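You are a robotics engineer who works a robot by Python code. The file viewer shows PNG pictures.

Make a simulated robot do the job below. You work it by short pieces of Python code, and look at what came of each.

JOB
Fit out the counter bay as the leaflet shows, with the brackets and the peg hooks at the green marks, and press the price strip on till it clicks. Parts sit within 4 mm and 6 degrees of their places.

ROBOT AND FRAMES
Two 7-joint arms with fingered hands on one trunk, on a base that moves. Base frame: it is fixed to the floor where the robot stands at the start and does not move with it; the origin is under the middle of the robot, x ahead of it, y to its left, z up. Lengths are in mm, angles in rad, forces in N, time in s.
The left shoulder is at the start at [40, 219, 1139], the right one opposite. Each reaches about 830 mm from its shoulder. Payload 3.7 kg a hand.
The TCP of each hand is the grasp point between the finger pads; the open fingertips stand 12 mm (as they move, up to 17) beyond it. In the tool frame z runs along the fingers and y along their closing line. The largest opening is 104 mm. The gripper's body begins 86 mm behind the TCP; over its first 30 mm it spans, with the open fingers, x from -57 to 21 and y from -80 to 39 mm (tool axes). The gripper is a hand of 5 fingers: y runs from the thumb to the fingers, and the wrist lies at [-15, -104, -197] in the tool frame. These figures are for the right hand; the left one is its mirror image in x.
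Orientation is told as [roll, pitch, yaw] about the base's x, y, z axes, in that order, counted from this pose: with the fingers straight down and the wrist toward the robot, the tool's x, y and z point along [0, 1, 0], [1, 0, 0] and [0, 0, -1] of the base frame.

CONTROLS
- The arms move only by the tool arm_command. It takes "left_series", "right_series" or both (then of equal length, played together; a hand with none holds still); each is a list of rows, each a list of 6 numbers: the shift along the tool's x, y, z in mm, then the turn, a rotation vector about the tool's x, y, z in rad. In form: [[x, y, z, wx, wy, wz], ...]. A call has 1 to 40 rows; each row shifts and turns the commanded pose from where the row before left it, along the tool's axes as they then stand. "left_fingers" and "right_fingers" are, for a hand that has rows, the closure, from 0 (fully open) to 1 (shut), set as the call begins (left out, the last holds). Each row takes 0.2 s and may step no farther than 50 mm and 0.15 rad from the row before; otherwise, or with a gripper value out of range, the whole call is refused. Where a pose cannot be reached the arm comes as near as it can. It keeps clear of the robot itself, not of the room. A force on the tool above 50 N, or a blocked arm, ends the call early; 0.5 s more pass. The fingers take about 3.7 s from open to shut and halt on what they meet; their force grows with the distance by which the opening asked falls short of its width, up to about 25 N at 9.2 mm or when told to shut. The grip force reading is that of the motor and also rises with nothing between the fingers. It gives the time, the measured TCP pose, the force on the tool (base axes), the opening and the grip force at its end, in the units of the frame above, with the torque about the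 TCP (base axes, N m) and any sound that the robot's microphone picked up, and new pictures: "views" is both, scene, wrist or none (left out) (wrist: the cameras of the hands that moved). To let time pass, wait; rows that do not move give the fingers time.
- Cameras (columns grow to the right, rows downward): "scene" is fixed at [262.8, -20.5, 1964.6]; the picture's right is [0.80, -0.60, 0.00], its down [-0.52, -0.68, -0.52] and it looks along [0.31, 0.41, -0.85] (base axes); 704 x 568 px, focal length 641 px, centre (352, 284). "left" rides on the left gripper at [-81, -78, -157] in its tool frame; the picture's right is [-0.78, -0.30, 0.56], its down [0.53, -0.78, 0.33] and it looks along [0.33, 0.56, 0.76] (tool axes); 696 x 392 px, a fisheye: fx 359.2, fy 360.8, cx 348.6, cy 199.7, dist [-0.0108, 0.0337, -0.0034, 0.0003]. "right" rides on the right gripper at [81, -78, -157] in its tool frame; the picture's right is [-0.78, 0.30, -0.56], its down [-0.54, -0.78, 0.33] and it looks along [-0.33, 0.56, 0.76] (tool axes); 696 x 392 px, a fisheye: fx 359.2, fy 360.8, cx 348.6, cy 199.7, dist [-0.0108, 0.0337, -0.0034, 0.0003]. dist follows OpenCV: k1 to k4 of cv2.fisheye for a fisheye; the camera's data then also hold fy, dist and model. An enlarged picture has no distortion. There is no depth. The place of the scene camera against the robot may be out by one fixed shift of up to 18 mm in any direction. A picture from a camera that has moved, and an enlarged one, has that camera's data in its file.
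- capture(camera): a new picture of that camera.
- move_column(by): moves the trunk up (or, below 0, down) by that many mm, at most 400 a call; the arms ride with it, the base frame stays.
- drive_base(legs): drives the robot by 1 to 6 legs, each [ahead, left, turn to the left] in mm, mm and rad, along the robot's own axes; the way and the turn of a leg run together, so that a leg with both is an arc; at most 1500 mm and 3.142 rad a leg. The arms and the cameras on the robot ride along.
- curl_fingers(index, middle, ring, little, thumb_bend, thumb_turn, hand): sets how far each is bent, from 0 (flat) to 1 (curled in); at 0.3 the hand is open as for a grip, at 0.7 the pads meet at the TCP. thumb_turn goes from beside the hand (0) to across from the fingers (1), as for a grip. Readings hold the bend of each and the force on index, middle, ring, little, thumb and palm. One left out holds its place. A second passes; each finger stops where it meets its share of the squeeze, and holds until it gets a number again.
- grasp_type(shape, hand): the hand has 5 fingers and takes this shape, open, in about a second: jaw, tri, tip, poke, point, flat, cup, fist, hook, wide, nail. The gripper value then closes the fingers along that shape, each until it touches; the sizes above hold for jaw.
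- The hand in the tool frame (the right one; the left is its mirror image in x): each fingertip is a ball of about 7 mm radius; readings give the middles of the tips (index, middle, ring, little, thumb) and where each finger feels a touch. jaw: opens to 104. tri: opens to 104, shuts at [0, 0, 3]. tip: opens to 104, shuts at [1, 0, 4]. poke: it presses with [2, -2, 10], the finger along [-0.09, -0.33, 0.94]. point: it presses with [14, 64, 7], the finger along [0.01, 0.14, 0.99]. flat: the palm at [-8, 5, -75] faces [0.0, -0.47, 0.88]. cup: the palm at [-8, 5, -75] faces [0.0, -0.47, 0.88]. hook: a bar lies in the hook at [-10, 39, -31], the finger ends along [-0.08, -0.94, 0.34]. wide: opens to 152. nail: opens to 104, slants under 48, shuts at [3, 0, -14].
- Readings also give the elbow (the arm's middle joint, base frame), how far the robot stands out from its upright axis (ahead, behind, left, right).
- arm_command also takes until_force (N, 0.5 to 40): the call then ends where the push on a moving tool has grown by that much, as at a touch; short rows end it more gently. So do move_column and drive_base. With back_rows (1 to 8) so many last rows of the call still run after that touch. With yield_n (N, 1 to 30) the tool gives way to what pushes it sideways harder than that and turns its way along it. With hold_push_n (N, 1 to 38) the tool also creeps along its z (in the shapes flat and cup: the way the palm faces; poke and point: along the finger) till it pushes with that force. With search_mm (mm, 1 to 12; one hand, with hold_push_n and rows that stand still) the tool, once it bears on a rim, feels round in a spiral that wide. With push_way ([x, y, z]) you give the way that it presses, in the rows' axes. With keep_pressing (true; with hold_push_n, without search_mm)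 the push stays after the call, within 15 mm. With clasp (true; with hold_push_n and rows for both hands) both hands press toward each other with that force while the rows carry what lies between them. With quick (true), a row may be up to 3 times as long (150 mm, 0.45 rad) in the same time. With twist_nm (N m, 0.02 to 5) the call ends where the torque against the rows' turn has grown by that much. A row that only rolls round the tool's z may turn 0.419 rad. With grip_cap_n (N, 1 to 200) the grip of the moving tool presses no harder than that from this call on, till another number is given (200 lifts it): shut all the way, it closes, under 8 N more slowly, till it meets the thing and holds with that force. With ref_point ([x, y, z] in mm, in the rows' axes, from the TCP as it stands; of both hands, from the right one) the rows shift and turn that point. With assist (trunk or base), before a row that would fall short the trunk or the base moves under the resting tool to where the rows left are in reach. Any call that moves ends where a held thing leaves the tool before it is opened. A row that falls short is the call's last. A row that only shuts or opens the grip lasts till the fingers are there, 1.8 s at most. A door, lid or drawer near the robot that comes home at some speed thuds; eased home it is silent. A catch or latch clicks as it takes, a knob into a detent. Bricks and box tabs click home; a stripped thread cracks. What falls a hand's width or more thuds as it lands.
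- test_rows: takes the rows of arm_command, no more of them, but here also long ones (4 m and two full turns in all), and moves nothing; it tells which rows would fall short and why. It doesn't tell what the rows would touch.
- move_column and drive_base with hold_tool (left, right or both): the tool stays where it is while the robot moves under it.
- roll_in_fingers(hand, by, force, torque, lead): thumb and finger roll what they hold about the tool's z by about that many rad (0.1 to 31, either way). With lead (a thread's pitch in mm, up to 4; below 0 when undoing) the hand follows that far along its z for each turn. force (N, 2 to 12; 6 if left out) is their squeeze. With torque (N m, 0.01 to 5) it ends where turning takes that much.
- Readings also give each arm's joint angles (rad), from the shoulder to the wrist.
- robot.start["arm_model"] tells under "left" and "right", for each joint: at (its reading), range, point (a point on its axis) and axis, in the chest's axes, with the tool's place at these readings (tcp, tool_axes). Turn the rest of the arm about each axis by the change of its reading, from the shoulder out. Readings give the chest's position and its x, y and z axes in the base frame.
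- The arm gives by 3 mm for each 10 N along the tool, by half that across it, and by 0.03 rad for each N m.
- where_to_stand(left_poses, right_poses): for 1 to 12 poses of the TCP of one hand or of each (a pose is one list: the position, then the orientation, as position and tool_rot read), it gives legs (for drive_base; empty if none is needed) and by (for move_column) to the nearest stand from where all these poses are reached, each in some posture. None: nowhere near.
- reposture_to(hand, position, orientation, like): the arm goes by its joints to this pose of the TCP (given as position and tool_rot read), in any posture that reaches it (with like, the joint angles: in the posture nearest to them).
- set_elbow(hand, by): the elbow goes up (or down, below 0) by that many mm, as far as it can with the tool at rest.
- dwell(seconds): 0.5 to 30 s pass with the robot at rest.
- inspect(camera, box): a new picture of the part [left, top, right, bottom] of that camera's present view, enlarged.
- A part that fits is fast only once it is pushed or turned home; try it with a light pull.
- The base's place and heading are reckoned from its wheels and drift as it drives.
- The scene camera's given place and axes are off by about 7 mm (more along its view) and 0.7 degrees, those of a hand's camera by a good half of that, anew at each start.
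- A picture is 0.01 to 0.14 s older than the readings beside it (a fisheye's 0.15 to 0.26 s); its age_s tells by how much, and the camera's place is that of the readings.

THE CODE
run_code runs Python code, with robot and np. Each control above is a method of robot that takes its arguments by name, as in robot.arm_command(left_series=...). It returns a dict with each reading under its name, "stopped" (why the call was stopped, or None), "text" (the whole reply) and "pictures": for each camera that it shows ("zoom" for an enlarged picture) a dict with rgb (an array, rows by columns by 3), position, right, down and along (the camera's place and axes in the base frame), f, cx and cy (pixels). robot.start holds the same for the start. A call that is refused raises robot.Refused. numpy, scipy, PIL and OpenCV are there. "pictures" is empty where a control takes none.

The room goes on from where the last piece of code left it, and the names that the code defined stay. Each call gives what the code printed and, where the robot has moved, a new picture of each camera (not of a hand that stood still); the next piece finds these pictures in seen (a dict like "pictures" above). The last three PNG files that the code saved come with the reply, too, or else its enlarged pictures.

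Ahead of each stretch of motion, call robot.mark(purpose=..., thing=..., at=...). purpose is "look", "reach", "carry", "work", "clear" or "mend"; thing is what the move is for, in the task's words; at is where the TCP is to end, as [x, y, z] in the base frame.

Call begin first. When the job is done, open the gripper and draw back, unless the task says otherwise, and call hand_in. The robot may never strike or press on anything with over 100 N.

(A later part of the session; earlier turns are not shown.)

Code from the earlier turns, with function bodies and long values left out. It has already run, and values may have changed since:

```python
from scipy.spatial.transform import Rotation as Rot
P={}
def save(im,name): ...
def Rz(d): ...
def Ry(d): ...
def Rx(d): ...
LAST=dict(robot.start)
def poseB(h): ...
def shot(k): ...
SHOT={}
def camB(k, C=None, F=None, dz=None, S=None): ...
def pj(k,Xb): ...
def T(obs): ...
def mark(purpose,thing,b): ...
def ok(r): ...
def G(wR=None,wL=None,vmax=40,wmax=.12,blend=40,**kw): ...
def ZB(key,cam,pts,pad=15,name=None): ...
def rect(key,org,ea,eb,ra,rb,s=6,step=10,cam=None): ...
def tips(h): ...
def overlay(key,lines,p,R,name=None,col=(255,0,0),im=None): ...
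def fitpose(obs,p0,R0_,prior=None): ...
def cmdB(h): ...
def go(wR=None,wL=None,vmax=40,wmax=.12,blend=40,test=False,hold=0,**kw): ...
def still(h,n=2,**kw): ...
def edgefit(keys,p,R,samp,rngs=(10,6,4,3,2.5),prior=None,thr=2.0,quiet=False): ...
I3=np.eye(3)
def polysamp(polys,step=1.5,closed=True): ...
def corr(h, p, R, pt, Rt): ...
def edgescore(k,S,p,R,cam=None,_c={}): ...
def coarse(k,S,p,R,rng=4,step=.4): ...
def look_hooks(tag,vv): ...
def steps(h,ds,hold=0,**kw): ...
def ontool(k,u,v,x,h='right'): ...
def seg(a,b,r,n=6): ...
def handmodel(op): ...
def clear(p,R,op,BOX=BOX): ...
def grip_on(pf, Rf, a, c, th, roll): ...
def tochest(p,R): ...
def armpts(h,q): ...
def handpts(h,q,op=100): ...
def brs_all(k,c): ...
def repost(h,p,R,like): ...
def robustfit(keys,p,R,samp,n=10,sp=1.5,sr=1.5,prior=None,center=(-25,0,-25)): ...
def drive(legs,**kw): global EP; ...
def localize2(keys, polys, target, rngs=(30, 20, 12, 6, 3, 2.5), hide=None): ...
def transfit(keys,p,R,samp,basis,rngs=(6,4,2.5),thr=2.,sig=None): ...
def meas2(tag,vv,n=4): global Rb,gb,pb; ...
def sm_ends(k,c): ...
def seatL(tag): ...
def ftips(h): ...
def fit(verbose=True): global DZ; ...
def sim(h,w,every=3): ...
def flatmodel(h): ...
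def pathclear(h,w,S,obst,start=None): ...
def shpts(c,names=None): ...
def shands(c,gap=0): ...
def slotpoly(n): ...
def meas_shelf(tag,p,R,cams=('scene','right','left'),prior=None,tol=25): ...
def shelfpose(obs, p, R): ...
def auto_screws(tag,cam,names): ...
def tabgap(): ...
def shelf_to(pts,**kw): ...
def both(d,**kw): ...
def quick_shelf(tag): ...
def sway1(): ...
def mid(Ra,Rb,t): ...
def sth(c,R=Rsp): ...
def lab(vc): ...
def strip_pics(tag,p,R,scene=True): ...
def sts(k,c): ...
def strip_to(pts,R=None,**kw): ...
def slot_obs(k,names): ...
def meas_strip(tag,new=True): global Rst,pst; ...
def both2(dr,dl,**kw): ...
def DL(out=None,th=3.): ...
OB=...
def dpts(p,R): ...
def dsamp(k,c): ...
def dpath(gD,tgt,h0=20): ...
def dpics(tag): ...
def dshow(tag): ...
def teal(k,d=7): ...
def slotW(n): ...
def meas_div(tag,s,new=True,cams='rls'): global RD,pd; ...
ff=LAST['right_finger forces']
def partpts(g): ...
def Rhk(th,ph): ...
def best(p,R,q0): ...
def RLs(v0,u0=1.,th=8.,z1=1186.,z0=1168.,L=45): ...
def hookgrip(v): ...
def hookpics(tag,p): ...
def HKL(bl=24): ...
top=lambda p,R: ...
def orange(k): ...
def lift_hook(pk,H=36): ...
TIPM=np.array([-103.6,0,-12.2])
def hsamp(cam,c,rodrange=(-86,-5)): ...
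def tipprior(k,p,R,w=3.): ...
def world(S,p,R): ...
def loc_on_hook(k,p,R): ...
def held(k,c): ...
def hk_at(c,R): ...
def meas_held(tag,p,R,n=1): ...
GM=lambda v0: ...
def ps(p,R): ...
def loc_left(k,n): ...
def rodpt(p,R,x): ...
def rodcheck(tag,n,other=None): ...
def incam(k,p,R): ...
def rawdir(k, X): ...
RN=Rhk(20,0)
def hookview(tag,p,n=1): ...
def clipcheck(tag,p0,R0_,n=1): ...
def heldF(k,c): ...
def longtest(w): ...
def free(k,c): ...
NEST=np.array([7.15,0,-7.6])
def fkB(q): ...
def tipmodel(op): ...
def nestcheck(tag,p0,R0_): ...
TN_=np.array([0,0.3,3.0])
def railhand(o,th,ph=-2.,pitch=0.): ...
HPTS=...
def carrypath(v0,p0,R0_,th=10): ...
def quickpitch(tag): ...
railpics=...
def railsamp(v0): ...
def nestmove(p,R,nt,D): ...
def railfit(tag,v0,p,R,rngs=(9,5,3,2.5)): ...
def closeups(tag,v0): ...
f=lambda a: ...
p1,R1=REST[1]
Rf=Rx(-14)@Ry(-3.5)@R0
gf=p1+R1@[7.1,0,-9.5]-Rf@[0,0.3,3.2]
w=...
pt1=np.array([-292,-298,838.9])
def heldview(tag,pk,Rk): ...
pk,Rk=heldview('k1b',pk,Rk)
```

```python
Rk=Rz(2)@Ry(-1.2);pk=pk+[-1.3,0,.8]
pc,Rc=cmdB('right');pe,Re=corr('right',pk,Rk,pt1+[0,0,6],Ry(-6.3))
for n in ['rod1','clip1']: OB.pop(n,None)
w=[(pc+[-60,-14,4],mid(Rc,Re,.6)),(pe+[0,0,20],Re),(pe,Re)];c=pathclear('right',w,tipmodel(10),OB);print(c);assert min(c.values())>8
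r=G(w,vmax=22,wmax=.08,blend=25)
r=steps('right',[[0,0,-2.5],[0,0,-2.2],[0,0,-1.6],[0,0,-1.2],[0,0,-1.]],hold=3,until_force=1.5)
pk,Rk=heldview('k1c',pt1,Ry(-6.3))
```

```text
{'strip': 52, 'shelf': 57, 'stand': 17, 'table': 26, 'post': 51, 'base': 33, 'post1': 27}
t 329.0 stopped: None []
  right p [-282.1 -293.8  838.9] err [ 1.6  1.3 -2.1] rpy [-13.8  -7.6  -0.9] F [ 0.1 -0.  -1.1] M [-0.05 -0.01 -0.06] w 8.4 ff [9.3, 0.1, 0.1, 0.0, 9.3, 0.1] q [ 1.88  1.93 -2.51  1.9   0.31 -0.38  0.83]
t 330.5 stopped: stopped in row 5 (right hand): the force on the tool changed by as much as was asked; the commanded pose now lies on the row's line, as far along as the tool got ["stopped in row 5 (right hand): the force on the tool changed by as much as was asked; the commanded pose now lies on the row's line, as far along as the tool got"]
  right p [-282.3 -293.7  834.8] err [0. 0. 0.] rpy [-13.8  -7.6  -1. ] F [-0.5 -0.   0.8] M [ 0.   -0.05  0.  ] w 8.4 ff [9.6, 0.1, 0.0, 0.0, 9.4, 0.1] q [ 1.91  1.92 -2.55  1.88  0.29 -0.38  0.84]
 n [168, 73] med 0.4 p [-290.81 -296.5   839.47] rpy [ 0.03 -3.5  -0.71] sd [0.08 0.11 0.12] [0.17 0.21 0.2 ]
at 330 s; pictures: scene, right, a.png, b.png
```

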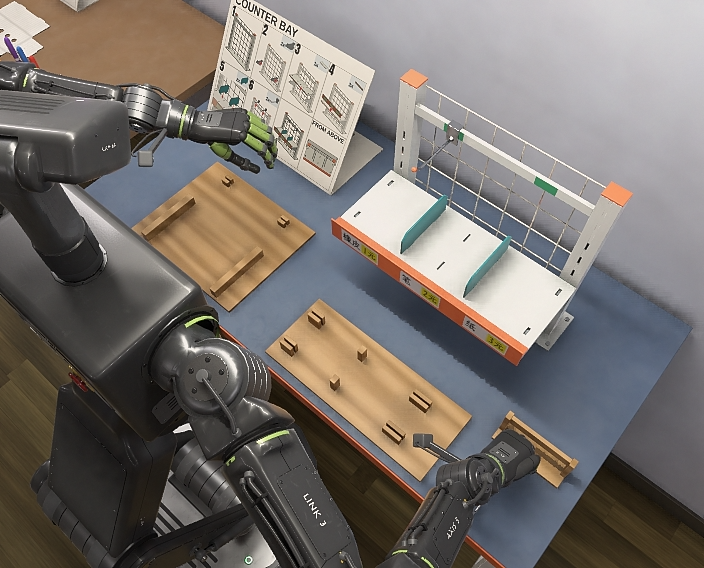

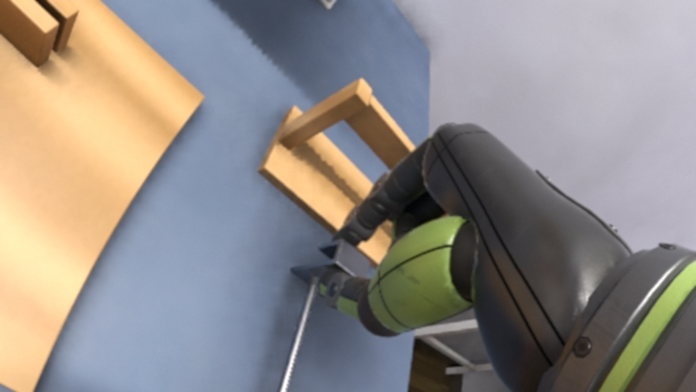

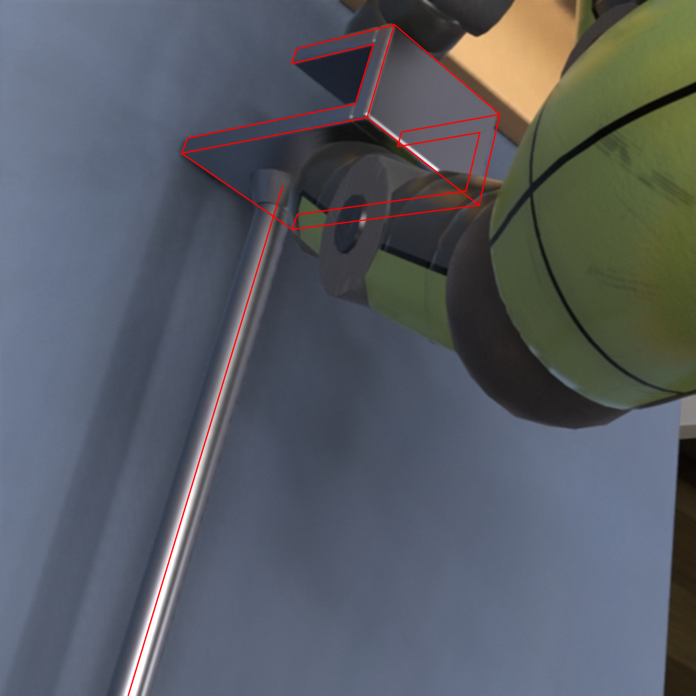

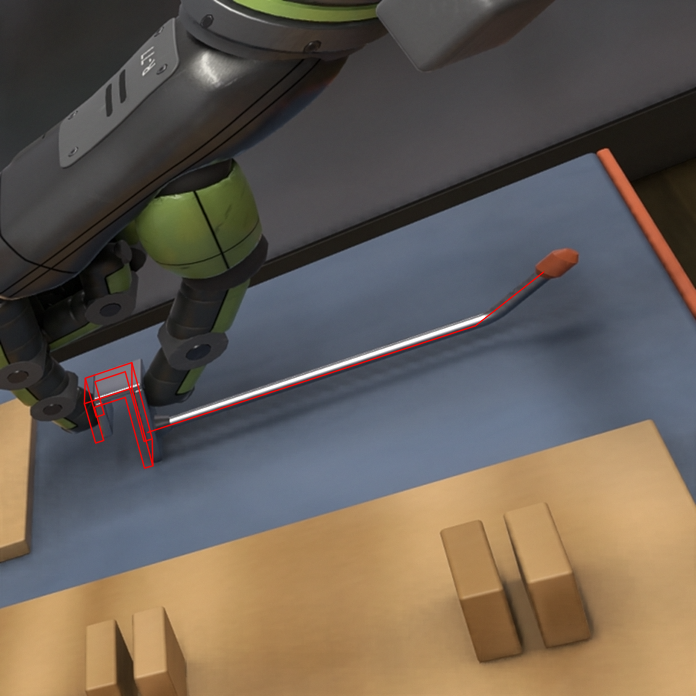

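```python
pc,Rc=cmdB('right')
pk,Rk=np.array([-293.3,-296.3,839.2]),Rz(-.7)@Ry(-6.3)
Rn=Rz(-.7)@RN;gn=pk+Rk@NEST-Rn@[0.3,0,3.2]+[0,0,1.2]
w=[(pc+[-3,4,28],Rc),(gn+[-5,0,32],mid(Rc,Rn,.5)),(gn+[-5,0,26],Rn)]
OB['hook']=(np.array([-294,-309,802]),np.array([-277,-284,841]))
c=pathclear('right',w,tipmodel(32),OB);print(c);assert min(c.values())>4
assert ok(go(w+[(gn,Rn)],wmax=.12,blend=15,test=2))
mark('clear','peg hook',w[0][0])
r=still('right',2,right_fingers=0.73)
mark('reach','peg hook',gn)
r=G(w,vmax=30,wmax=.12,blend=12,hold=2,right_fingers=0.66);tips('right')
hookpics('n1a',pk);ZB('n1ar2','right',[pk+[25,35,0],pk+[25,-35,0],pk+[-45,35,-20],pk+[-45,-35,-20]],4,'-')
for c,n in zip(['r2','l','s'],'abc'): overlay('n1a'+c,HKL(19),pk,Rk,n+'.png')
```

```text
{'stand': 10, 'table': 19, 'post': 50, 'base': 22, 'post1': 27, 'hook': 3}
Traceback (most recent call last):
  File "code198", line 6, in <module>
    c=pathclear('right',w,tipmodel(32),OB);print(c);assert min(c.values())>4
                                                           ^^^^^^^^^^^^^^^^^
AssertionError
at 330 s; pictures: none, as the robot has not moved
```

```python
c=pathclear('right',w[1:],tipmodel(32),OB,start=w[0]);print(c,pathclear('right',[(pc+[0,0,.1],Rc)],tipmodel(28),OB))
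w=[(pc+[-2,5,32],Rc),(gn+[-5,0,36],mid(Rc,Rn,.5)),(gn+[-5,0,26],Rn)]
c=pathclear('right',w[1:],tipmodel(32),OB,start=w[0]);print(c);assert min(c.values())>6
assert ok(go(w+[(gn,Rn)],wmax=.12,blend=15,test=2))
mark('clear','peg hook',w[0][0])
r=still('right',2,right_fingers=0.73)
mark('reach','peg hook',gn)
r=G(w,vmax=30,wmax=.12,blend=12,hold=2,right_fingers=0.66);tips('right')
hookpics('n1a',pk);ZB('n1ar2','right',[pk+[25,35,0],pk+[25,-35,0],pk+[-45,35,-20],pk+[-45,-35,-20]],4,'-')
for c,n in zip(['r2','l','s'],'abc'): overlay('n1a'+c,HKL(19),pk,Rk,n+'.png')
```

```text
{'stand': 17, 'table': 47, 'post': 53, 'base': 48, 'post1': 31, 'hook': 13} {'stand': 12, 'table': 19, 'post': 50, 'base': 23, 'post1': 28, 'hook': 1}
{'stand': 18, 'table': 49, 'post': 54, 'base': 52, 'post1': 31, 'hook': 13}
18 rows: ['every row is in reach']
t 332.0 stopped: None []
  right p [-282.3 -293.8  834.6] err [-0.  -0.1 -0.2] rpy [-13.8  -7.6  -1. ] F [-0.  -0.2  0.4] M [-0.02 -0.02  0.01] w 29.8 ff [0.0, 0.1, 0.0, 0.0, 0.0, 0.1] q [ 1.92  1.92 -2.55  1.88  0.29 -0.38  0.84]
t 336.1 stopped: None []
  right p [-292.6 -297.5  864.2] err [-0.9 -1.1  1.6] rpy [ 20.3   0.2 -90.8] F [ 0.2  0.  -0.2] M [0.01 0.03 0.04] w 34.4 ff [0.0, 0.0, 0.1, 0.0, 0.0, 0.0] q [ 1.86  1.76 -2.5   2.07  0.39 -1.2   2.52]
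right [[0.2, 25.3, 4.0], [-9.6, -3.9, -47.5], [-25.0, -7.3, -55.1], [-37.6, -9.0, -62.3], [0.2, -25.2, 2.7]] [0.56, 0.93, 0.95, 0.96, 0.56, 1.0] 0.1 {}
at 336 s; pictures: scene, right, a.png, b.png, c.png
```

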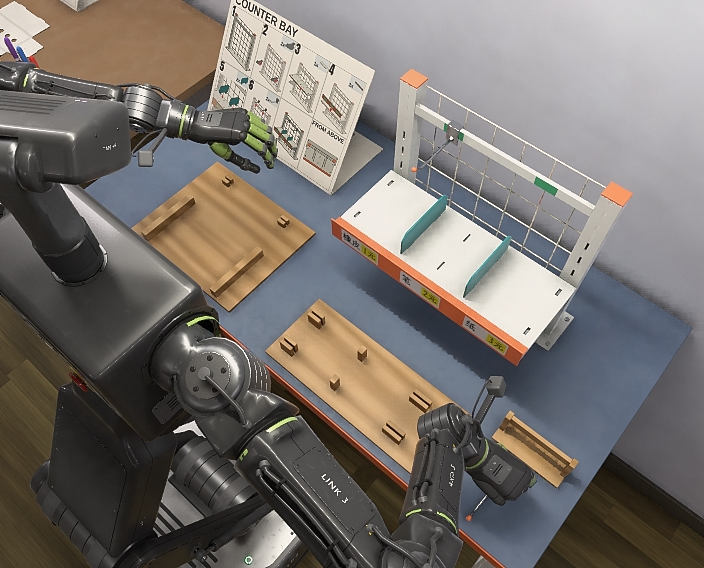

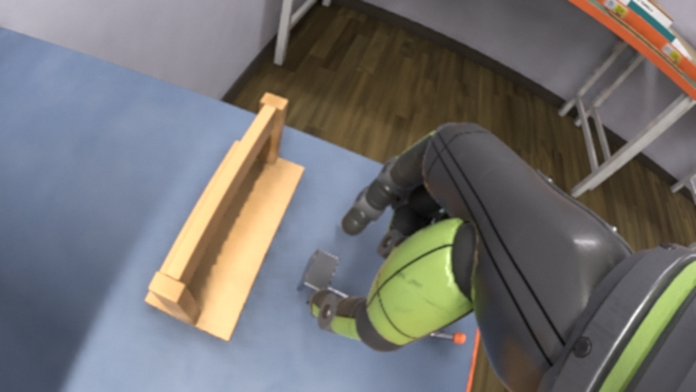

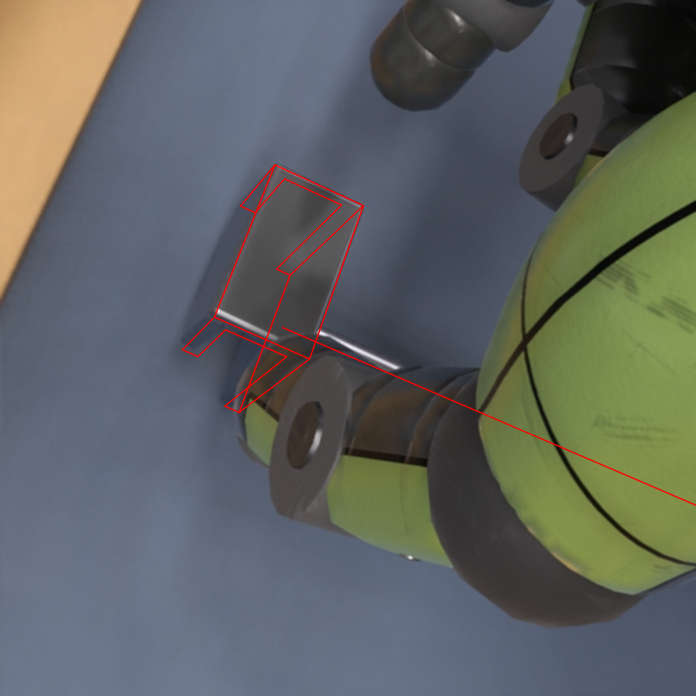

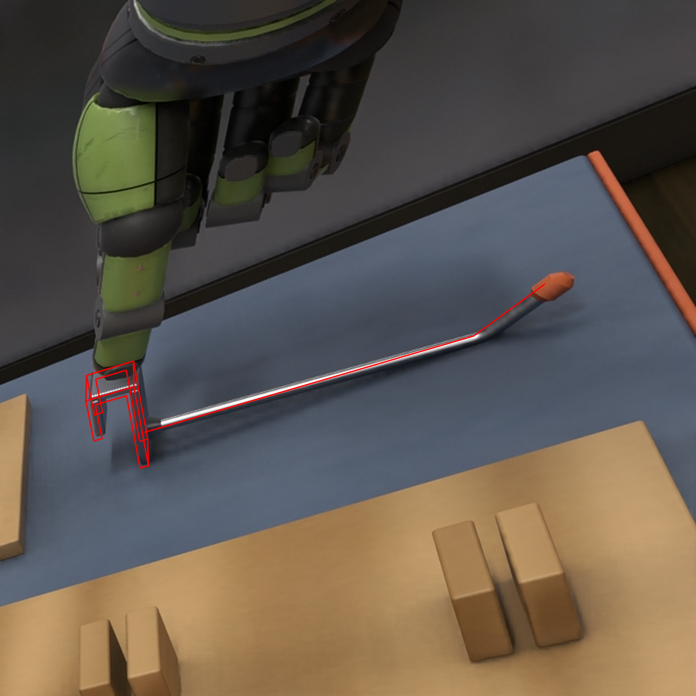

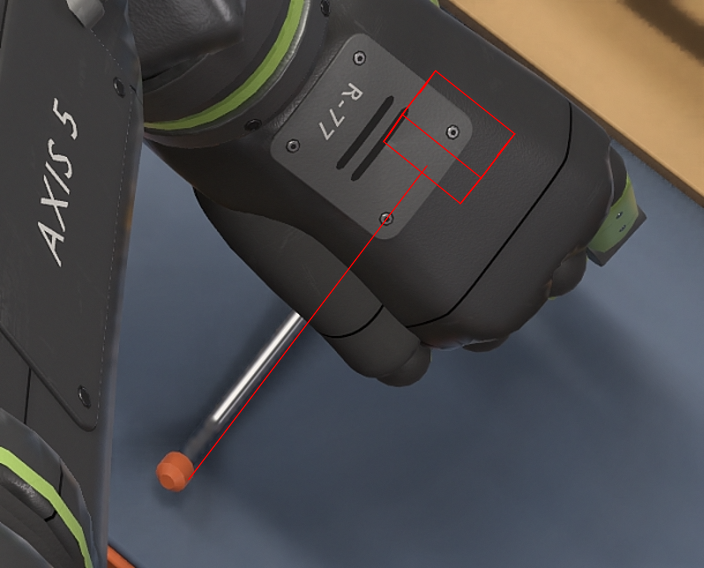

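```python
pk,Rk=np.array([-293.3,-295.3,839.2]),Rz(-2.2)@Ry(-6.3)
Rn=Rz(-2.2)@RN;gn=pk+Rk@NEST-Rn@[0.3,0,3.2]+[0.7,0,1.0]
r=G([(gn,Rn)],vmax=10,hold=3,right_fingers=0.7);tips('right')
nestcheck('n1b',pk,Rk)
```

```text
t 338.0 stopped: None []
  right p [-286.4 -295.9  837.3] err [-0.4 -0.3  0.9] rpy [ 20.4   0.3 -92. ] F [-0.  -0.2 -0. ] M [-0.    0.03 -0.01] w 31.2 ff [0.1, 0.0, 0.0, 0.0, 0.1, 0.0] q [ 1.76  1.61 -2.54  2.    0.38 -1.15  2.71]
right [[-0.1, 22.1, 4.3], [-9.6, -3.9, -47.5], [-25.0, -7.3, -55.1], [-35.6, -8.6, -61.0], [0.4, -24.3, 2.8]] [0.58, 0.93, 0.95, 0.96, 0.59, 1.0] 0.2 {}
shift [-0.5 -0.6  0.3] tips in hook frame [array([  7.2, -23. ,  -6.6]), array([ 7.2, 23.4, -4.8])]
at 338 s; pictures: scene, right, a.png, b.png
```

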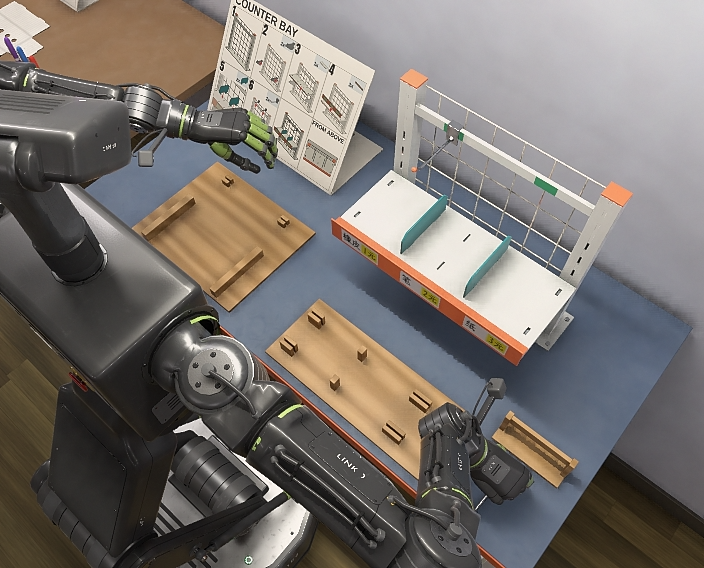

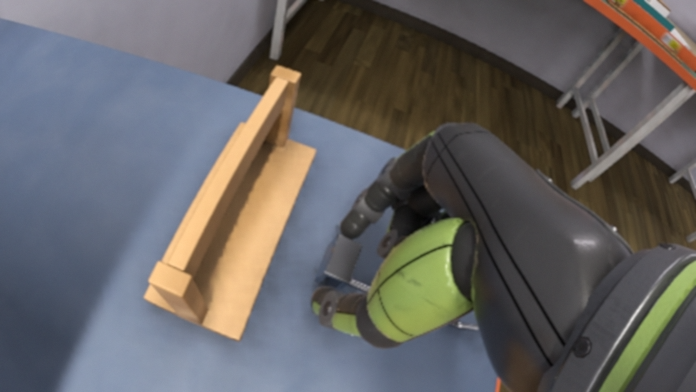

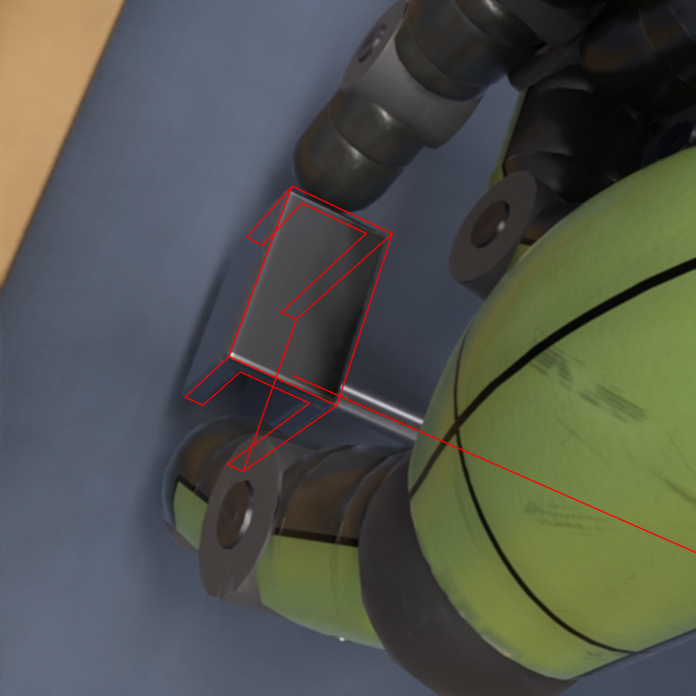

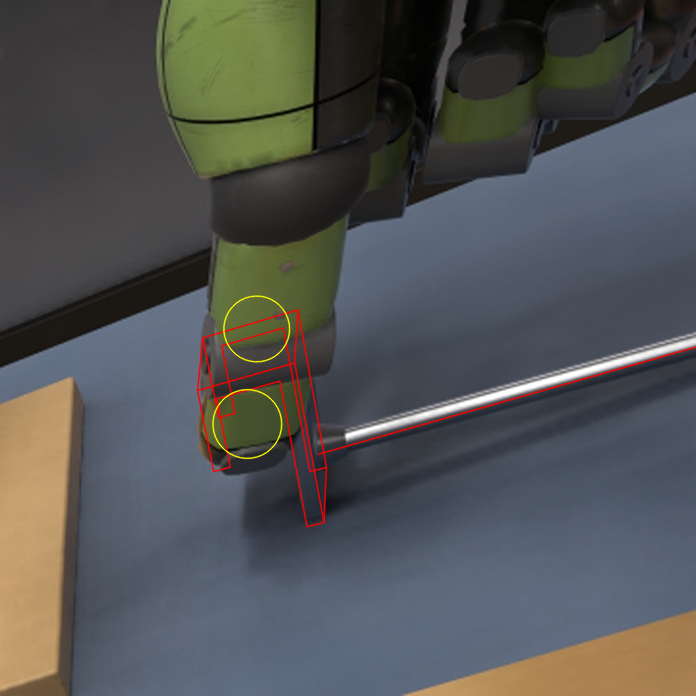

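```python
r=still('right',4,right_fingers=1.0,grip_cap_n=9);tips('right')
nestcheck('n1c',pk,Rk)
pc,Rc=cmdB('right');OB.pop('hook')
pe,Re=railhand([-15,-89.6,1210.5],4,-.8)
w=[(pc+[-2,4,85],Rc),([-262,-235,1085],Rz(25)@Rhk(19,6)),([-150,-135,1195],Rz(22)@Rhk(14,6)),(pe+[-32,-3,1],Rz(4)@Re),(pe,Re)]
assert ok(go(w,vmax=40,wmax=.1,test=2));sim('right',w+[railhand([-1.3,-90,1204],1,-.8)])
S=np.c_[((HPTS-NEST)@Ry(-26.3).T)@RN+TN_,np.zeros(len(HPTS))];print(pathclear('right',w[1:],S,OB,start=w[0]),pathclear('right',w+[railhand([-1.3,-90,1206],1,-.8)],tipmodel(20),OB))
longtest(w+[railhand([-1.3,-90,1210],1,-.8),railhand([-1.3,-90,1203],1,-.8),railhand([-6,-90,1235],1,-.8)])
```

```text
t 339.9 stopped: None []
  right p [-286.5 -295.9  837.2] err [-0.5 -0.3  0.8] rpy [ 20.4   0.3 -92. ] F [-0.1  0.1  0.2] M [-0.03 -0.   -0.03] w 19.0 ff [9.2, 0.0, 0.0, 0.0, 8.8, 0.0] q [ 1.76  1.61 -2.55  2.    0.38 -1.15  2.71]
right [[0.5, 15.4, 3.9], [-8.2, -2.8, -55.6], [-25.0, -5.8, -64.4], [-36.8, -7.6, -69.4], [0.3, -15.4, 3.3]] [0.63, 0.99, 1.0, 1.0, 0.63, 1.0] 9.3 {'right_touch': [[0.0, 13.4, 1.8], None, None, None, [0.0, -11.1, 0.9]]}
shift [ 0.3  1.  -0.5] tips in hook frame [array([  8.3, -14.6,  -7.1]), array([ 7.8, 16.2, -6.4])]
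19 rows: ['every row is in reach']
right 0 [-286. -296.  836.] [ 1.76  1.59 -2.55  2.    0.38 -1.17  2.73] 0.0 elbow [-558. -290. 1211.]
right 3 [-287. -292.  900.] [ 1.83  1.78 -2.34  2.14  0.47 -1.32  2.43] 0.0 elbow [-614. -285. 1200.]
right 6 [-274. -262. 1008.] [ 1.92  1.92 -1.96  2.28  0.79 -1.43  1.9 ] 0.0 elbow [-650. -277. 1188.]
right 9 [-243. -218. 1103.] [ 2.05  1.76 -1.73  2.23  1.13 -1.62  1.66] 0.0 elbow [-602. -287. 1205.]
right 12 [-175. -158. 1170.] [ 2.1   1.34 -1.68  2.03  1.26 -1.81  1.84] 0.0 elbow [-487. -277. 1271.]
right 15 [ -87. -110. 1202.] [ 2.06  0.87 -1.72  1.58  1.27 -1.95  1.96] 0.0 elbow [-371. -201. 1329.]
right 18 [  -1.  -89. 1203.] [ 1.97  0.43 -1.8   0.88  1.22 -1.95  1.83] 0.0 elbow [-292.  -87. 1337.]
right 19 [   6.  -90. 1199.] [ 1.95  0.38 -1.81  0.78  1.21 -1.94  1.77] 0.0 elbow [-285.  -72. 1334.]
{'rail': 5, 'grid': 23, 'stand': 56, 'table': 58, 'post1': 59} {'strip': 55, 'rail': 2, 'grid': 8, 'upR': 37, 'stand': 52, 'table': 23, 'base': 41, 'post1': 54}
['every row is in reach']
at 340 s; pictures: scene, right, a.png, b.png
```

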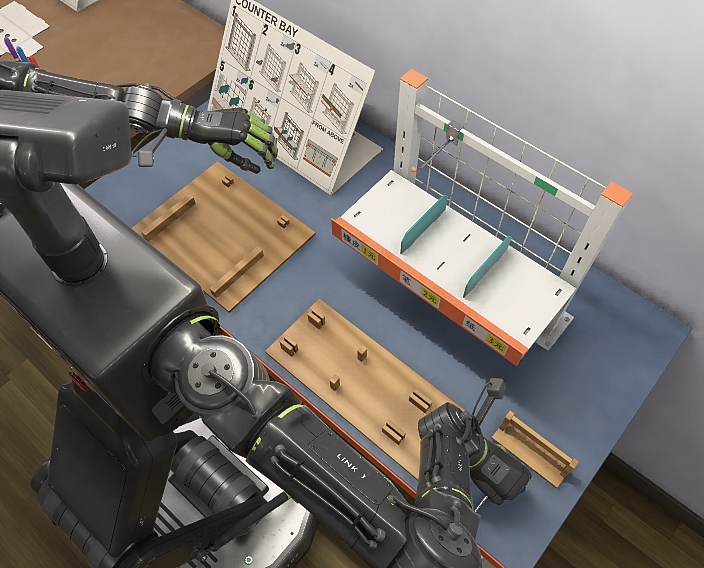

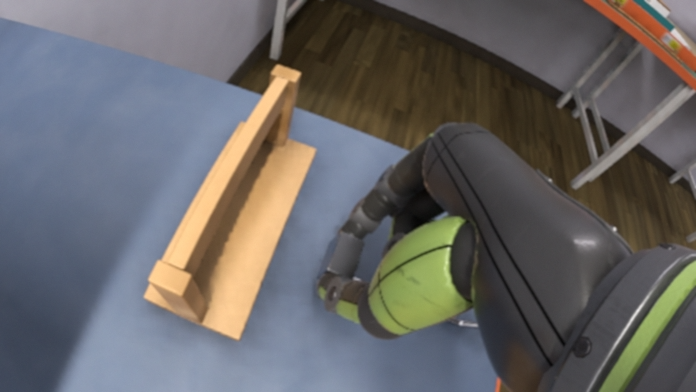

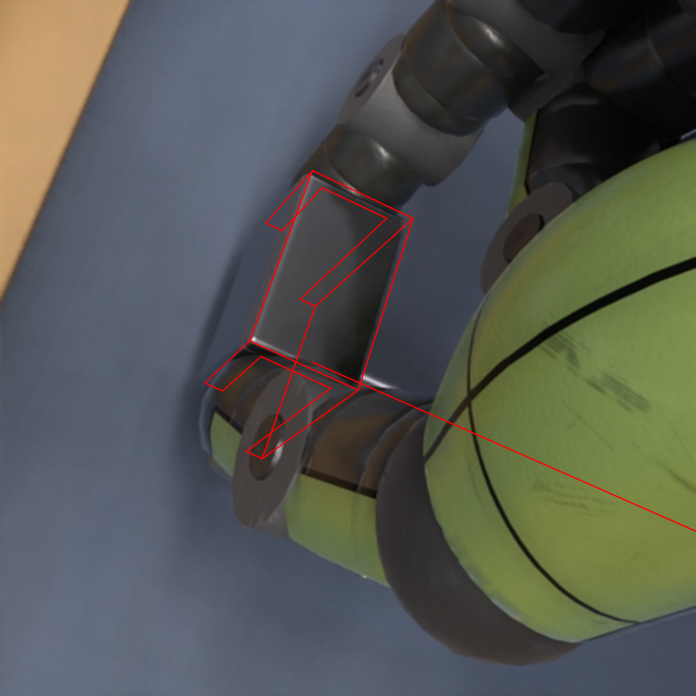

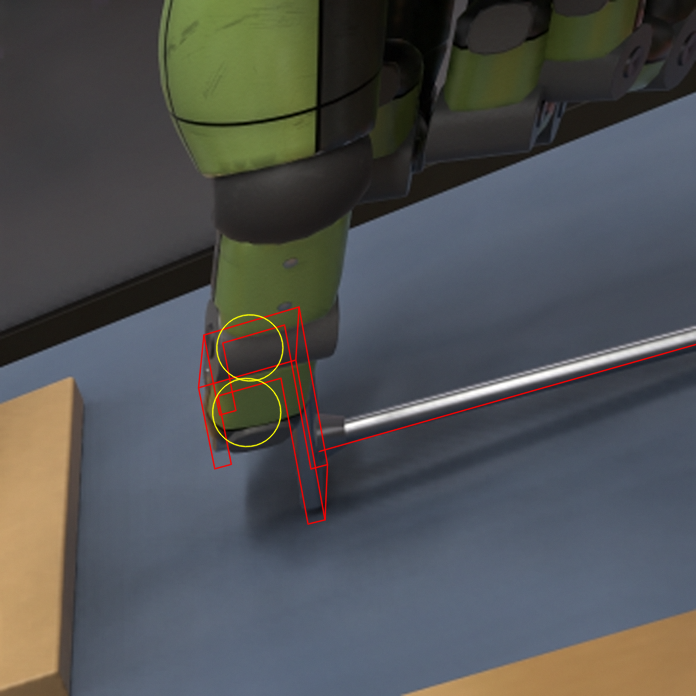

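```python
mark('carry','peg hook',railhand([-1.3,-90,1204],3,-.8)[0])
pe,Re=railhand([-15,-89.6,1210.5],5,-.8);w[-2:]=[(pe+[-32,-3,1],Rz(4)@Re),(pe,Re)]
r=G(w,vmax=38,wmax=.1,hold=3);tips('right')
railpics('n1d',-90)
pk,Rk=railfit('n1d',-90,np.array([-15,-89.6,1210.5]),I3)
```

```text
t 345.2 stopped: None []
  right p [  -9.3  -89.8 1206.3] err [-1.1 -0.6  0.4] rpy [  5.5  -0.7 -90.1] F [ 0.1 -0.3 -0.5] M [ 0.01 -0.01 -0.06] w 19.0 ff [9.3, 0.0, 0.0, 0.1, 9.4, 0.0] q [ 2.09  0.49 -1.99  1.03  1.39 -1.86  1.95]
right [[0.5, 15.4, 3.9], [-8.5, -1.9, -58.2], [-25.3, -3.2, -65.5], [-36.9, -6.0, -70.2], [0.3, -15.4, 3.3]] [0.63, 1.0, 1.0, 1.0, 0.63, 1.0] 9.1 {'right_touch': [[0.1, 12.9, 1.1], None, None, None, [-0.5, -10.7, 1.6]]}
 cam shifts [-1.35 -0.94 -0.21] [-0.94 -5.1   0.  ]
 n [130, 104, 9] med 0.93 p [ -17.91  -96.42 1212.2 ] rpy [ 0.02 -2.6   1.13] sd [0.04 0.06 0.04] [0.17 0.14 0.19]
 back plate inner lower edge [  -5.5  -84.2 1194. ] [  -5.  -108.2 1194. ] front plate inner lower edge [ -13.7  -96.3 1175.4] nest [ -10.4  -96.3 1204.9]
at 345 s; pictures: scene, right, a.png, b.png
```

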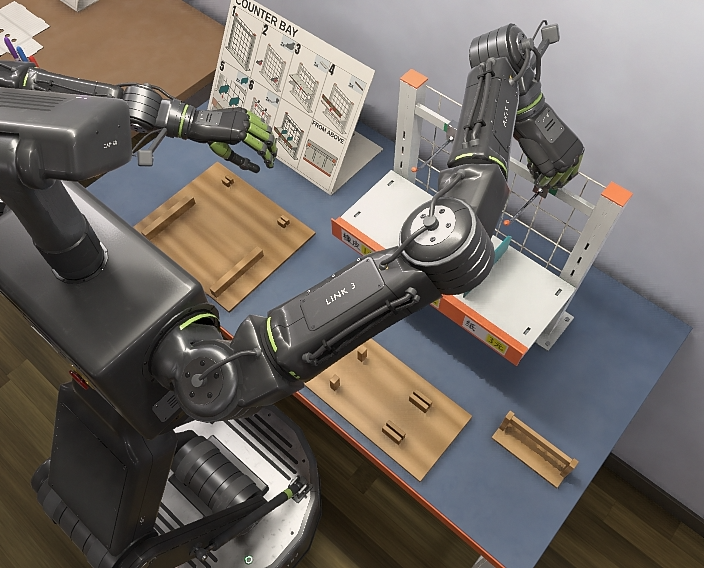

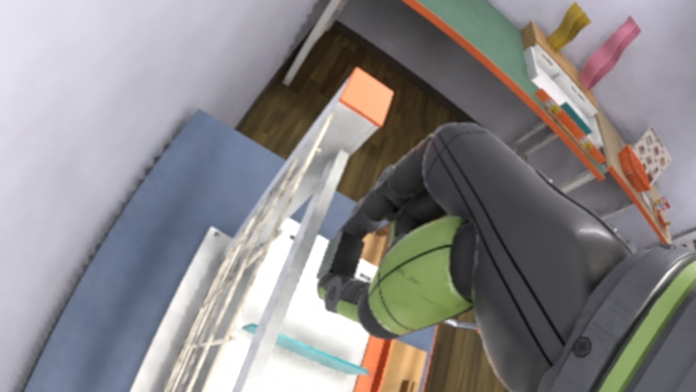

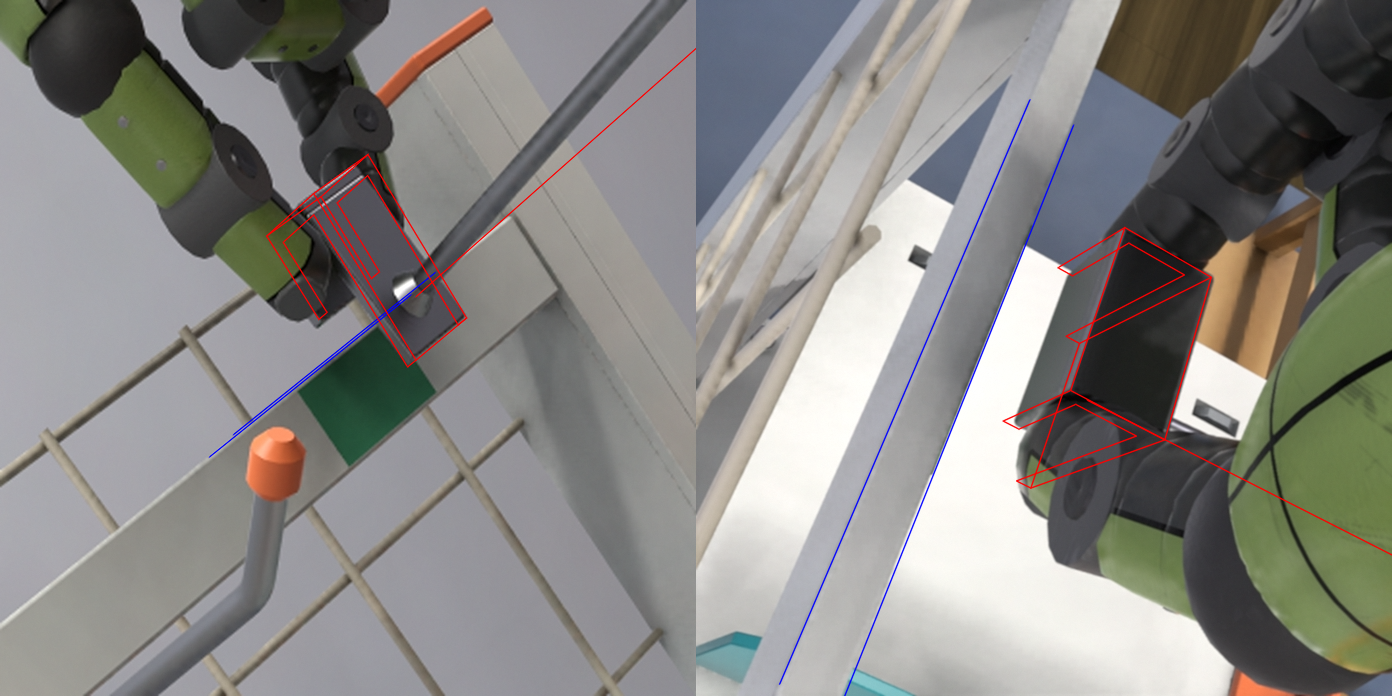

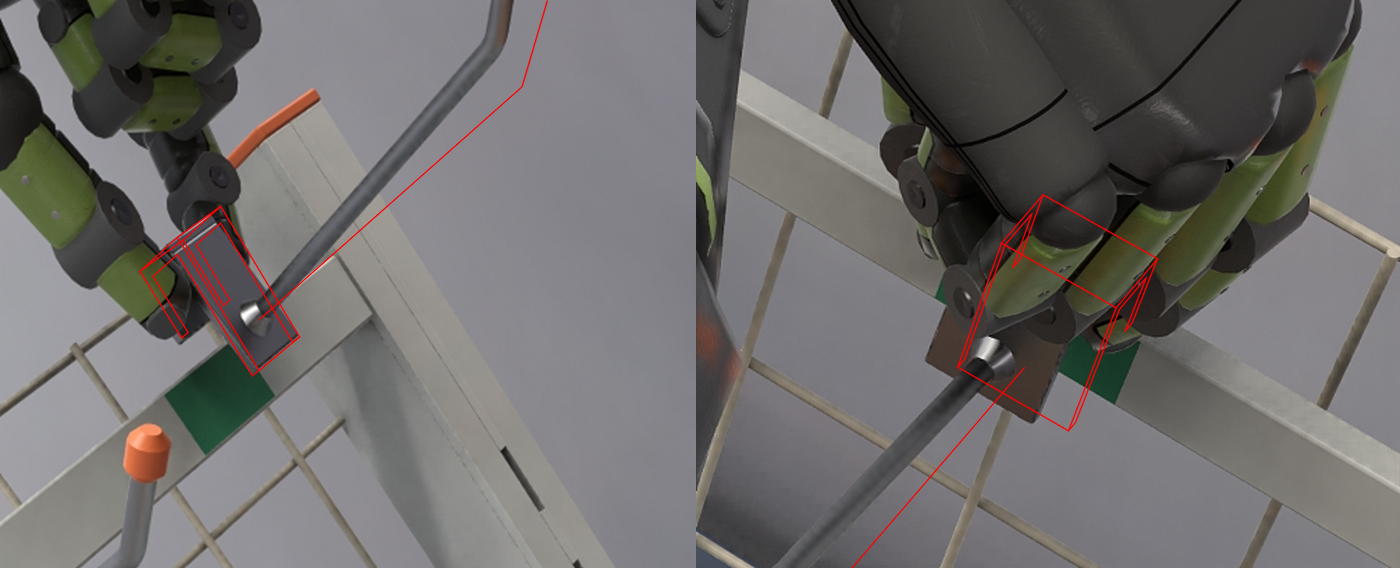

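```python
def railfit2(tag,v0,p,R,rngs=(6,4,3,2.5)):
    S=polysamp([GM(v0)],step=.6);S=S[(S[:,2]<1168.5)|(S[:,1]>v0+13)]
    sl=localize2([tag+'l'],S,[1,v0,1177])[0]
    k=tag+'r';SHOT.pop(shot(k),None);c0=camB(k);c=c0['position'].copy();S=railsamp(v0);S[:,:3]-=c
    du=max((edgescore(k,S,c+[d,0,0],I3,c0),d) for d in np.arange(-4,4.01,.2))[1]
    pp=transfit([k],c+[du,0,0],I3,lambda k,_:S,[[1,0,0]],rngs=(4,2.5),thr=3);A_=np.stack([c0['right'],c0['down'],c0['along']]);SHOT[shot(k)]=np.r_[A_@(c-pp),0,0,0]
    t=p+R@TIPM;obs=[]
    for cam in ['left','scene']:
        kk=tag+cam[0]+'t';ZB(kk,cam,[t+[0,0,22],t+[0,0,-22],t+[15,15,0],t+[-15,-15,0]],3,'-');obs.append((kk,*min(orange(kk),key=lambda a:np.linalg.norm(a[0]-pj(kk,[t])[0]))[0]))
    tip,e=T(obs);n=p+R@NEST;d=tip-n;d0=TIPM-NEST
    R=Rz(np.degrees(np.arctan2(-d[1],-d[0])))@Ry(np.degrees(np.arctan2(d[2],-d[0])-np.arctan2(d0[2],-d0[0])));p=n-R@NEST;print(' tip',tip.round(1),e.round(1))
    def samp(k,c):
        if P[k]['cam']=='left': return polysamp([[(0,11.8,0.2),(0,-11.8,0.2),(0,-11.8,-36.7),(0,11.8,-36.7)],[(2.5,11.8,-36.7),(2.5,11.8,-20)]],step=.6,closed=False)
        if P[k]['cam']=='scene': return polysamp([[(1.2,-11.8,-14),(1.2,-11.8,-36.7)],[(0,-11.8,-36.7),(0,11.8,-36.7),(0,11.8,-22)]],step=.6,closed=False)
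        return np.vstack([polysamp([[(0,-11.8,0.2),(14.2,-11.8,0.2),(14.2,11.8,0.2),(0,11.8,0.2)]],step=.8),polysamp([[(14.2,11.8,0),(14.2,11.8,-18.8),(14.2,-11.8,-18.8),(14.2,-11.8,0)]],step=.8,closed=False)])
    o=[(kk,*pj(kk,[coarse(kk,samp(kk,0),p,R,rng=4,step=.3)])[0]) for kk in (tag+'l',tag+'s')];p,e=T(o);print(' plate',p.round(1),e.round(1))
    cr=camB(k);Sr=samp(k,0);_,a,b=max((edgescore(k,Sr,p+[a,b,0],R,cr),a,b) for a in np.arange(-1.5,1.6,.25) for b in np.arange(-4,4.1,.25))
    SHOT[shot(k)]=np.r_[A_@(c-pp-[0,b,0]),0,0,0];print(' cam shifts',sl.round(2),(c-pp-[0,b,0]).round(2),'right cam says du',a)
    p,R=edgefit([tag+'l',tag+'r',tag+'s'],p,R,samp,rngs=rngs,prior=lambda p,R:np.repeat(1.2*(p+R@TIPM-tip)[1:],12))
    RLn=RLs(v0,1.25,8,1187.2,1167.2)[1:3]
    save(np.hstack([overlay(k,HKL(18.8),p,R,im=overlay(k,RLn,np.zeros(3),I3,col=(0,0,255))) for k in (tag+'l',tag+'r')]),'a.png')
    save(np.hstack([overlay(k,HKL(18.8),p,R)[:568] for k in (tag+'lw',tag+'s')]),'b.png')
    print(' back plate inner lower edge',(p+R@[11.8,12,-18.8]).round(1),(p+R@[11.8,-12,-18.8]).round(1),'front plate inner lower edge',(p+R@[2.5,0,-37]).round(1),'nest',(p+R@NEST).round(1))
    return p,R
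pk,Rk=railfit2('n1d',-90,np.array([-16,-89.8,1211.]),Ry(3))
```

```text
Traceback (most recent call last):
  File "code203", line 25, in <module>
    pk,Rk=railfit2('n1d',-90,np.array([-16,-89.8,1211.]),Ry(3))
          ~~~~~~~~^^^^^^^^^^^^^^^^^^^^^^^^^^^^^^^^^^^^^^^^^^^^^
  File "code203", line 9, in railfit2
    kk=tag+cam[0]+'t';ZB(kk,cam,[t+[0,0,22],t+[0,0,-22],t+[15,15,0],t+[-15,-15,0]],3,'-');obs.append((kk,*min(orange(kk),key=lambda a:np.linalg.norm(a[0]-pj(kk,[t])[0]))[0]))
                      ~~^^^^^^^^^^^^^^^^^^^^^^^^^^^^^^^^^^^^^^^^^^^^^^^^^^^^^^^^^^^^^^^^^
  File "code30", line 8, in ZB
    return Z(key,cam,[max(0,lo[0]),max(0,lo[1]),min(Wd,hi[0]),min(H,hi[1])],name)
  File "code24", line 5, in Z
    r=robot.inspect(camera=cam,box=[int(round(b)) for b in box]);p=r['pictures']['zoom']
Refused: -11 is not a number from 0 to 392
at 345 s; pictures: none, as the robot has not moved
```

```python
def scenetip(tag,t):
    kk=tag+'st';ZB(kk,'scene',[t+[0,0,22],t+[0,0,-22],t+[15,15,0],t+[-15,-15,0]],3,'-');return (kk,TIPM,*min(orange(kk),key=lambda a:np.linalg.norm(a[0]-pj(kk,[t])[0]))[0])
def railshow(tag,v0,p,R):
    RLn=RLs(v0,1.25,8,1187.2,1167.2)[1:3]
    save(np.hstack([overlay(k,HKL(18.8),p,R,im=overlay(k,RLn,np.zeros(3),I3,col=(0,0,255))) for k in (tag+'l',tag+'r')]),'a.png')
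    save(np.hstack([overlay(k,HKL(18.8),p,R)[:568] for k in (tag+'lw',tag+'s')]),'b.png')
    print(p.round(1),Rot.from_matrix(R).as_euler('xyz',degrees=True).round(1),' back lip',(p+R@[11.8,12,-18.8]).round(1),(p+R@[11.8,-12,-18.8]).round(1),'front plate inner lower edge',(p+R@[2.5,0,-37]).round(1),'nest',(p+R@NEST).round(1))
p0=np.array([-16,-89.8,1211.])
pk,Rk=fitpose([('n1dl',(0,11.8,0),303,206),('n1dl',(0,-11.8,0),358,162),('n1dl',(0,-11.8,-36.8),464,318),('n1dl',(0,11.8,-36.8),412,361),('n1dl',(-4.5,0,-26.6),420,281),('n1dlw',(-86,0,-24.2),493,47),('n1ds',(0,11.8,-36.8),229,360),('n1ds',(0,-11.8,-36.8),336,423),('n1ds',(-4.5,0,-26.6),290,366),scenetip('n1d',p0+Ry(3)@TIPM)],p0,Ry(3))
railshow('n1d',-90,pk,Rk)
```

```text
res [-5.  -3.2 -3.3  2.8  1.2 -0.9  0.1 -2.8  2.1 -0.6 -5.4  4.   0.8  0.2  0.4  2.7 -3.6  3.8  0.5  1.1] sd [0.07 0.18 0.08] [0.29 0.07 0.1 ]
[ -17.1  -91.6 1212.4] [1.2 3.8 0.1]  back lip [  -6.6  -79.2 1193.1] [  -6.6 -103.2 1192.6] front plate inner lower edge [ -17.1  -90.9 1175.3] nest [ -10.5  -91.4 1204.4]
at 345 s; pictures: a.png, b.png
```

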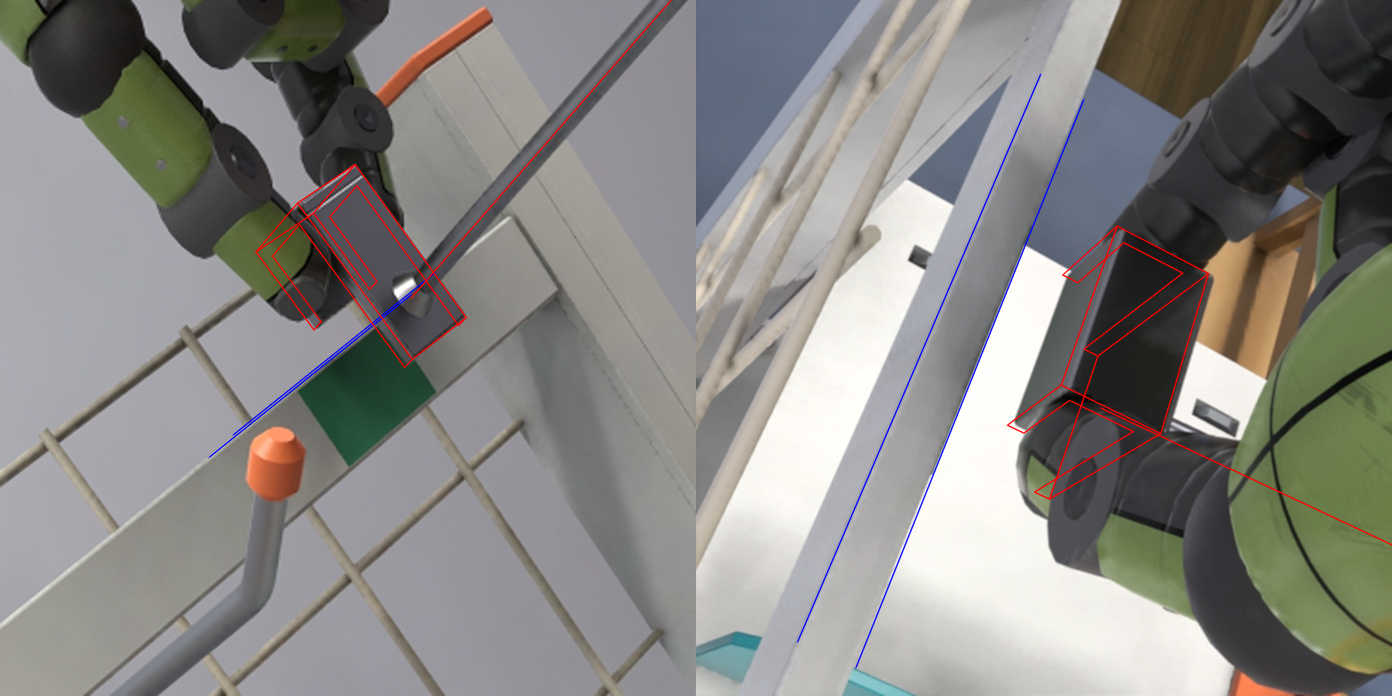

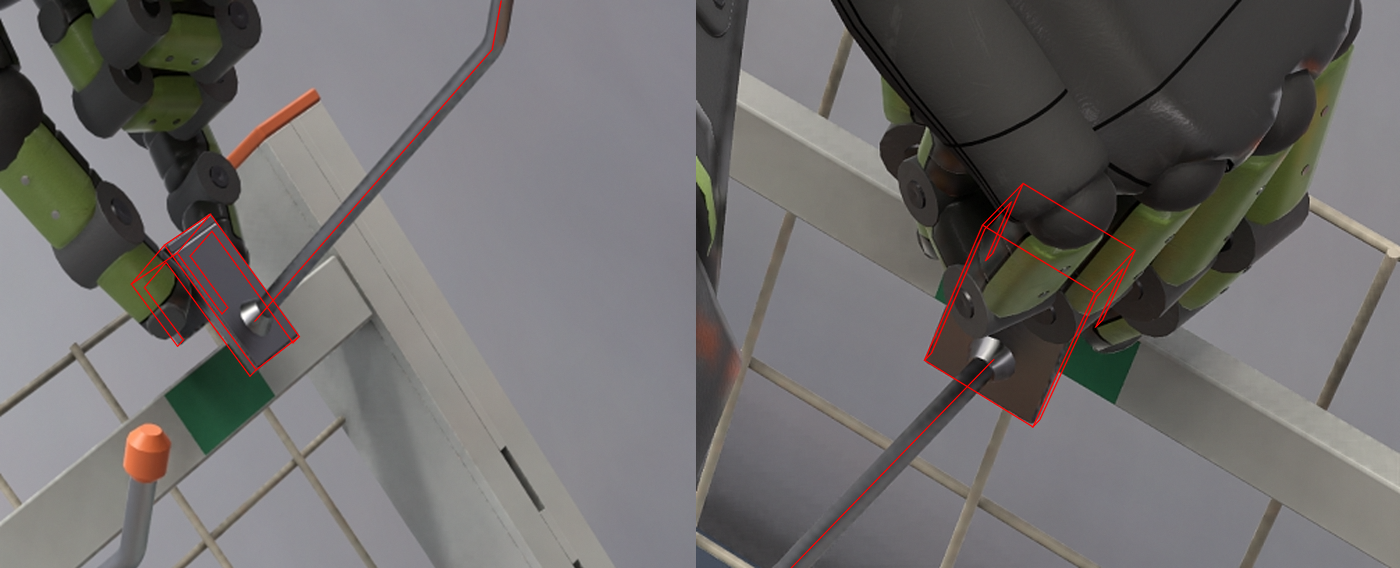

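```python
pk=pk+[-.7,0,0]
r=G([nestmove(pk,Rk,[6.0,-89.8,1201.6],Rx(-.8)@Ry(-2.2))],vmax=3.5,wmax=.03,hold=3,until_force=4);tips('right')
railpics('n1e',-90)
def railloc(tag,v0):
    S=polysamp([GM(v0)],step=.6);S=S[(S[:,2]<1168.5)|(S[:,1]>v0+13)];sl=localize2([tag+'l'],S,[1,v0,1177])[0]
    k=tag+'r';SHOT.pop(shot(k),None);c0=camB(k);c=c0['position'].copy();S=railsamp(v0);S[:,:3]-=c
    du=max((edgescore(k,S,c+[d,0,0],I3,c0),d) for d in np.arange(-4,4.01,.2))[1]
    pp=transfit([k],c+[du,0,0],I3,lambda k,_:S,[[1,0,0]],rngs=(4,2.5),thr=3);SHOT[shot(k)]=np.r_[np.stack([c0['right'],c0['down'],c0['along']])@(c-pp),0,0,0];print(sl.round(2),(c-pp).round(2))
def railrects(tag,v0,zl):
    railloc(tag,v0)
    save(np.vstack([rect(tag+'l',[-1.3,0,0],[0,-1,0],[0,0,1],(-v0-35,-v0+35),(1150,1213),s=10,step=5),rect(tag+'s',[-1.3,0,0],[0,-1,0],[0,0,1],(-v0-35,-v0+35),(1150,1195),s=10,step=5)]),'a.png')
    save(rect(tag+'r',[0,0,zl],[0,1,0],[1,0,0],(v0-35,v0+45),(-6,22),s=14,step=2),'b.png')
    save(np.hstack([P[tag+'l']['rgb'][:568],P[tag+'s']['rgb']]),'c.png')
railrects('n1e',-90,1190.3)
```

```text
t 347.6 stopped: None []
  right p [   8.   -89.7 1204.2] err [-1.1 -2.1  1. ] rpy [  7.5  -1.4 -90.3] F [ 0.2 -0.1  0. ] M [ 0.   -0.04  0.01] w 19.0 ff [9.3, 0.1, 0.0, 0.0, 9.3, 0.0] q [ 2.06  0.46 -1.99  0.97  1.36 -1.83  1.94]
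right [[0.5, 15.4, 3.9], [-8.5, -1.9, -58.2], [-25.3, -3.2, -65.5], [-36.9, -6.0, -70.2], [0.3, -15.4, 3.3]] [0.63, 1.0, 1.0, 1.0, 0.63, 1.0] 9.1 {'right_touch': [[0.4, 13.0, 3.4], None, None, None, [0.2, -10.4, 1.0]]}
[-1.69 -1.18 -0.01] [-1.57  0.    0.  ]
at 348 s; pictures: scene, right, a.png, b.png, c.png
```

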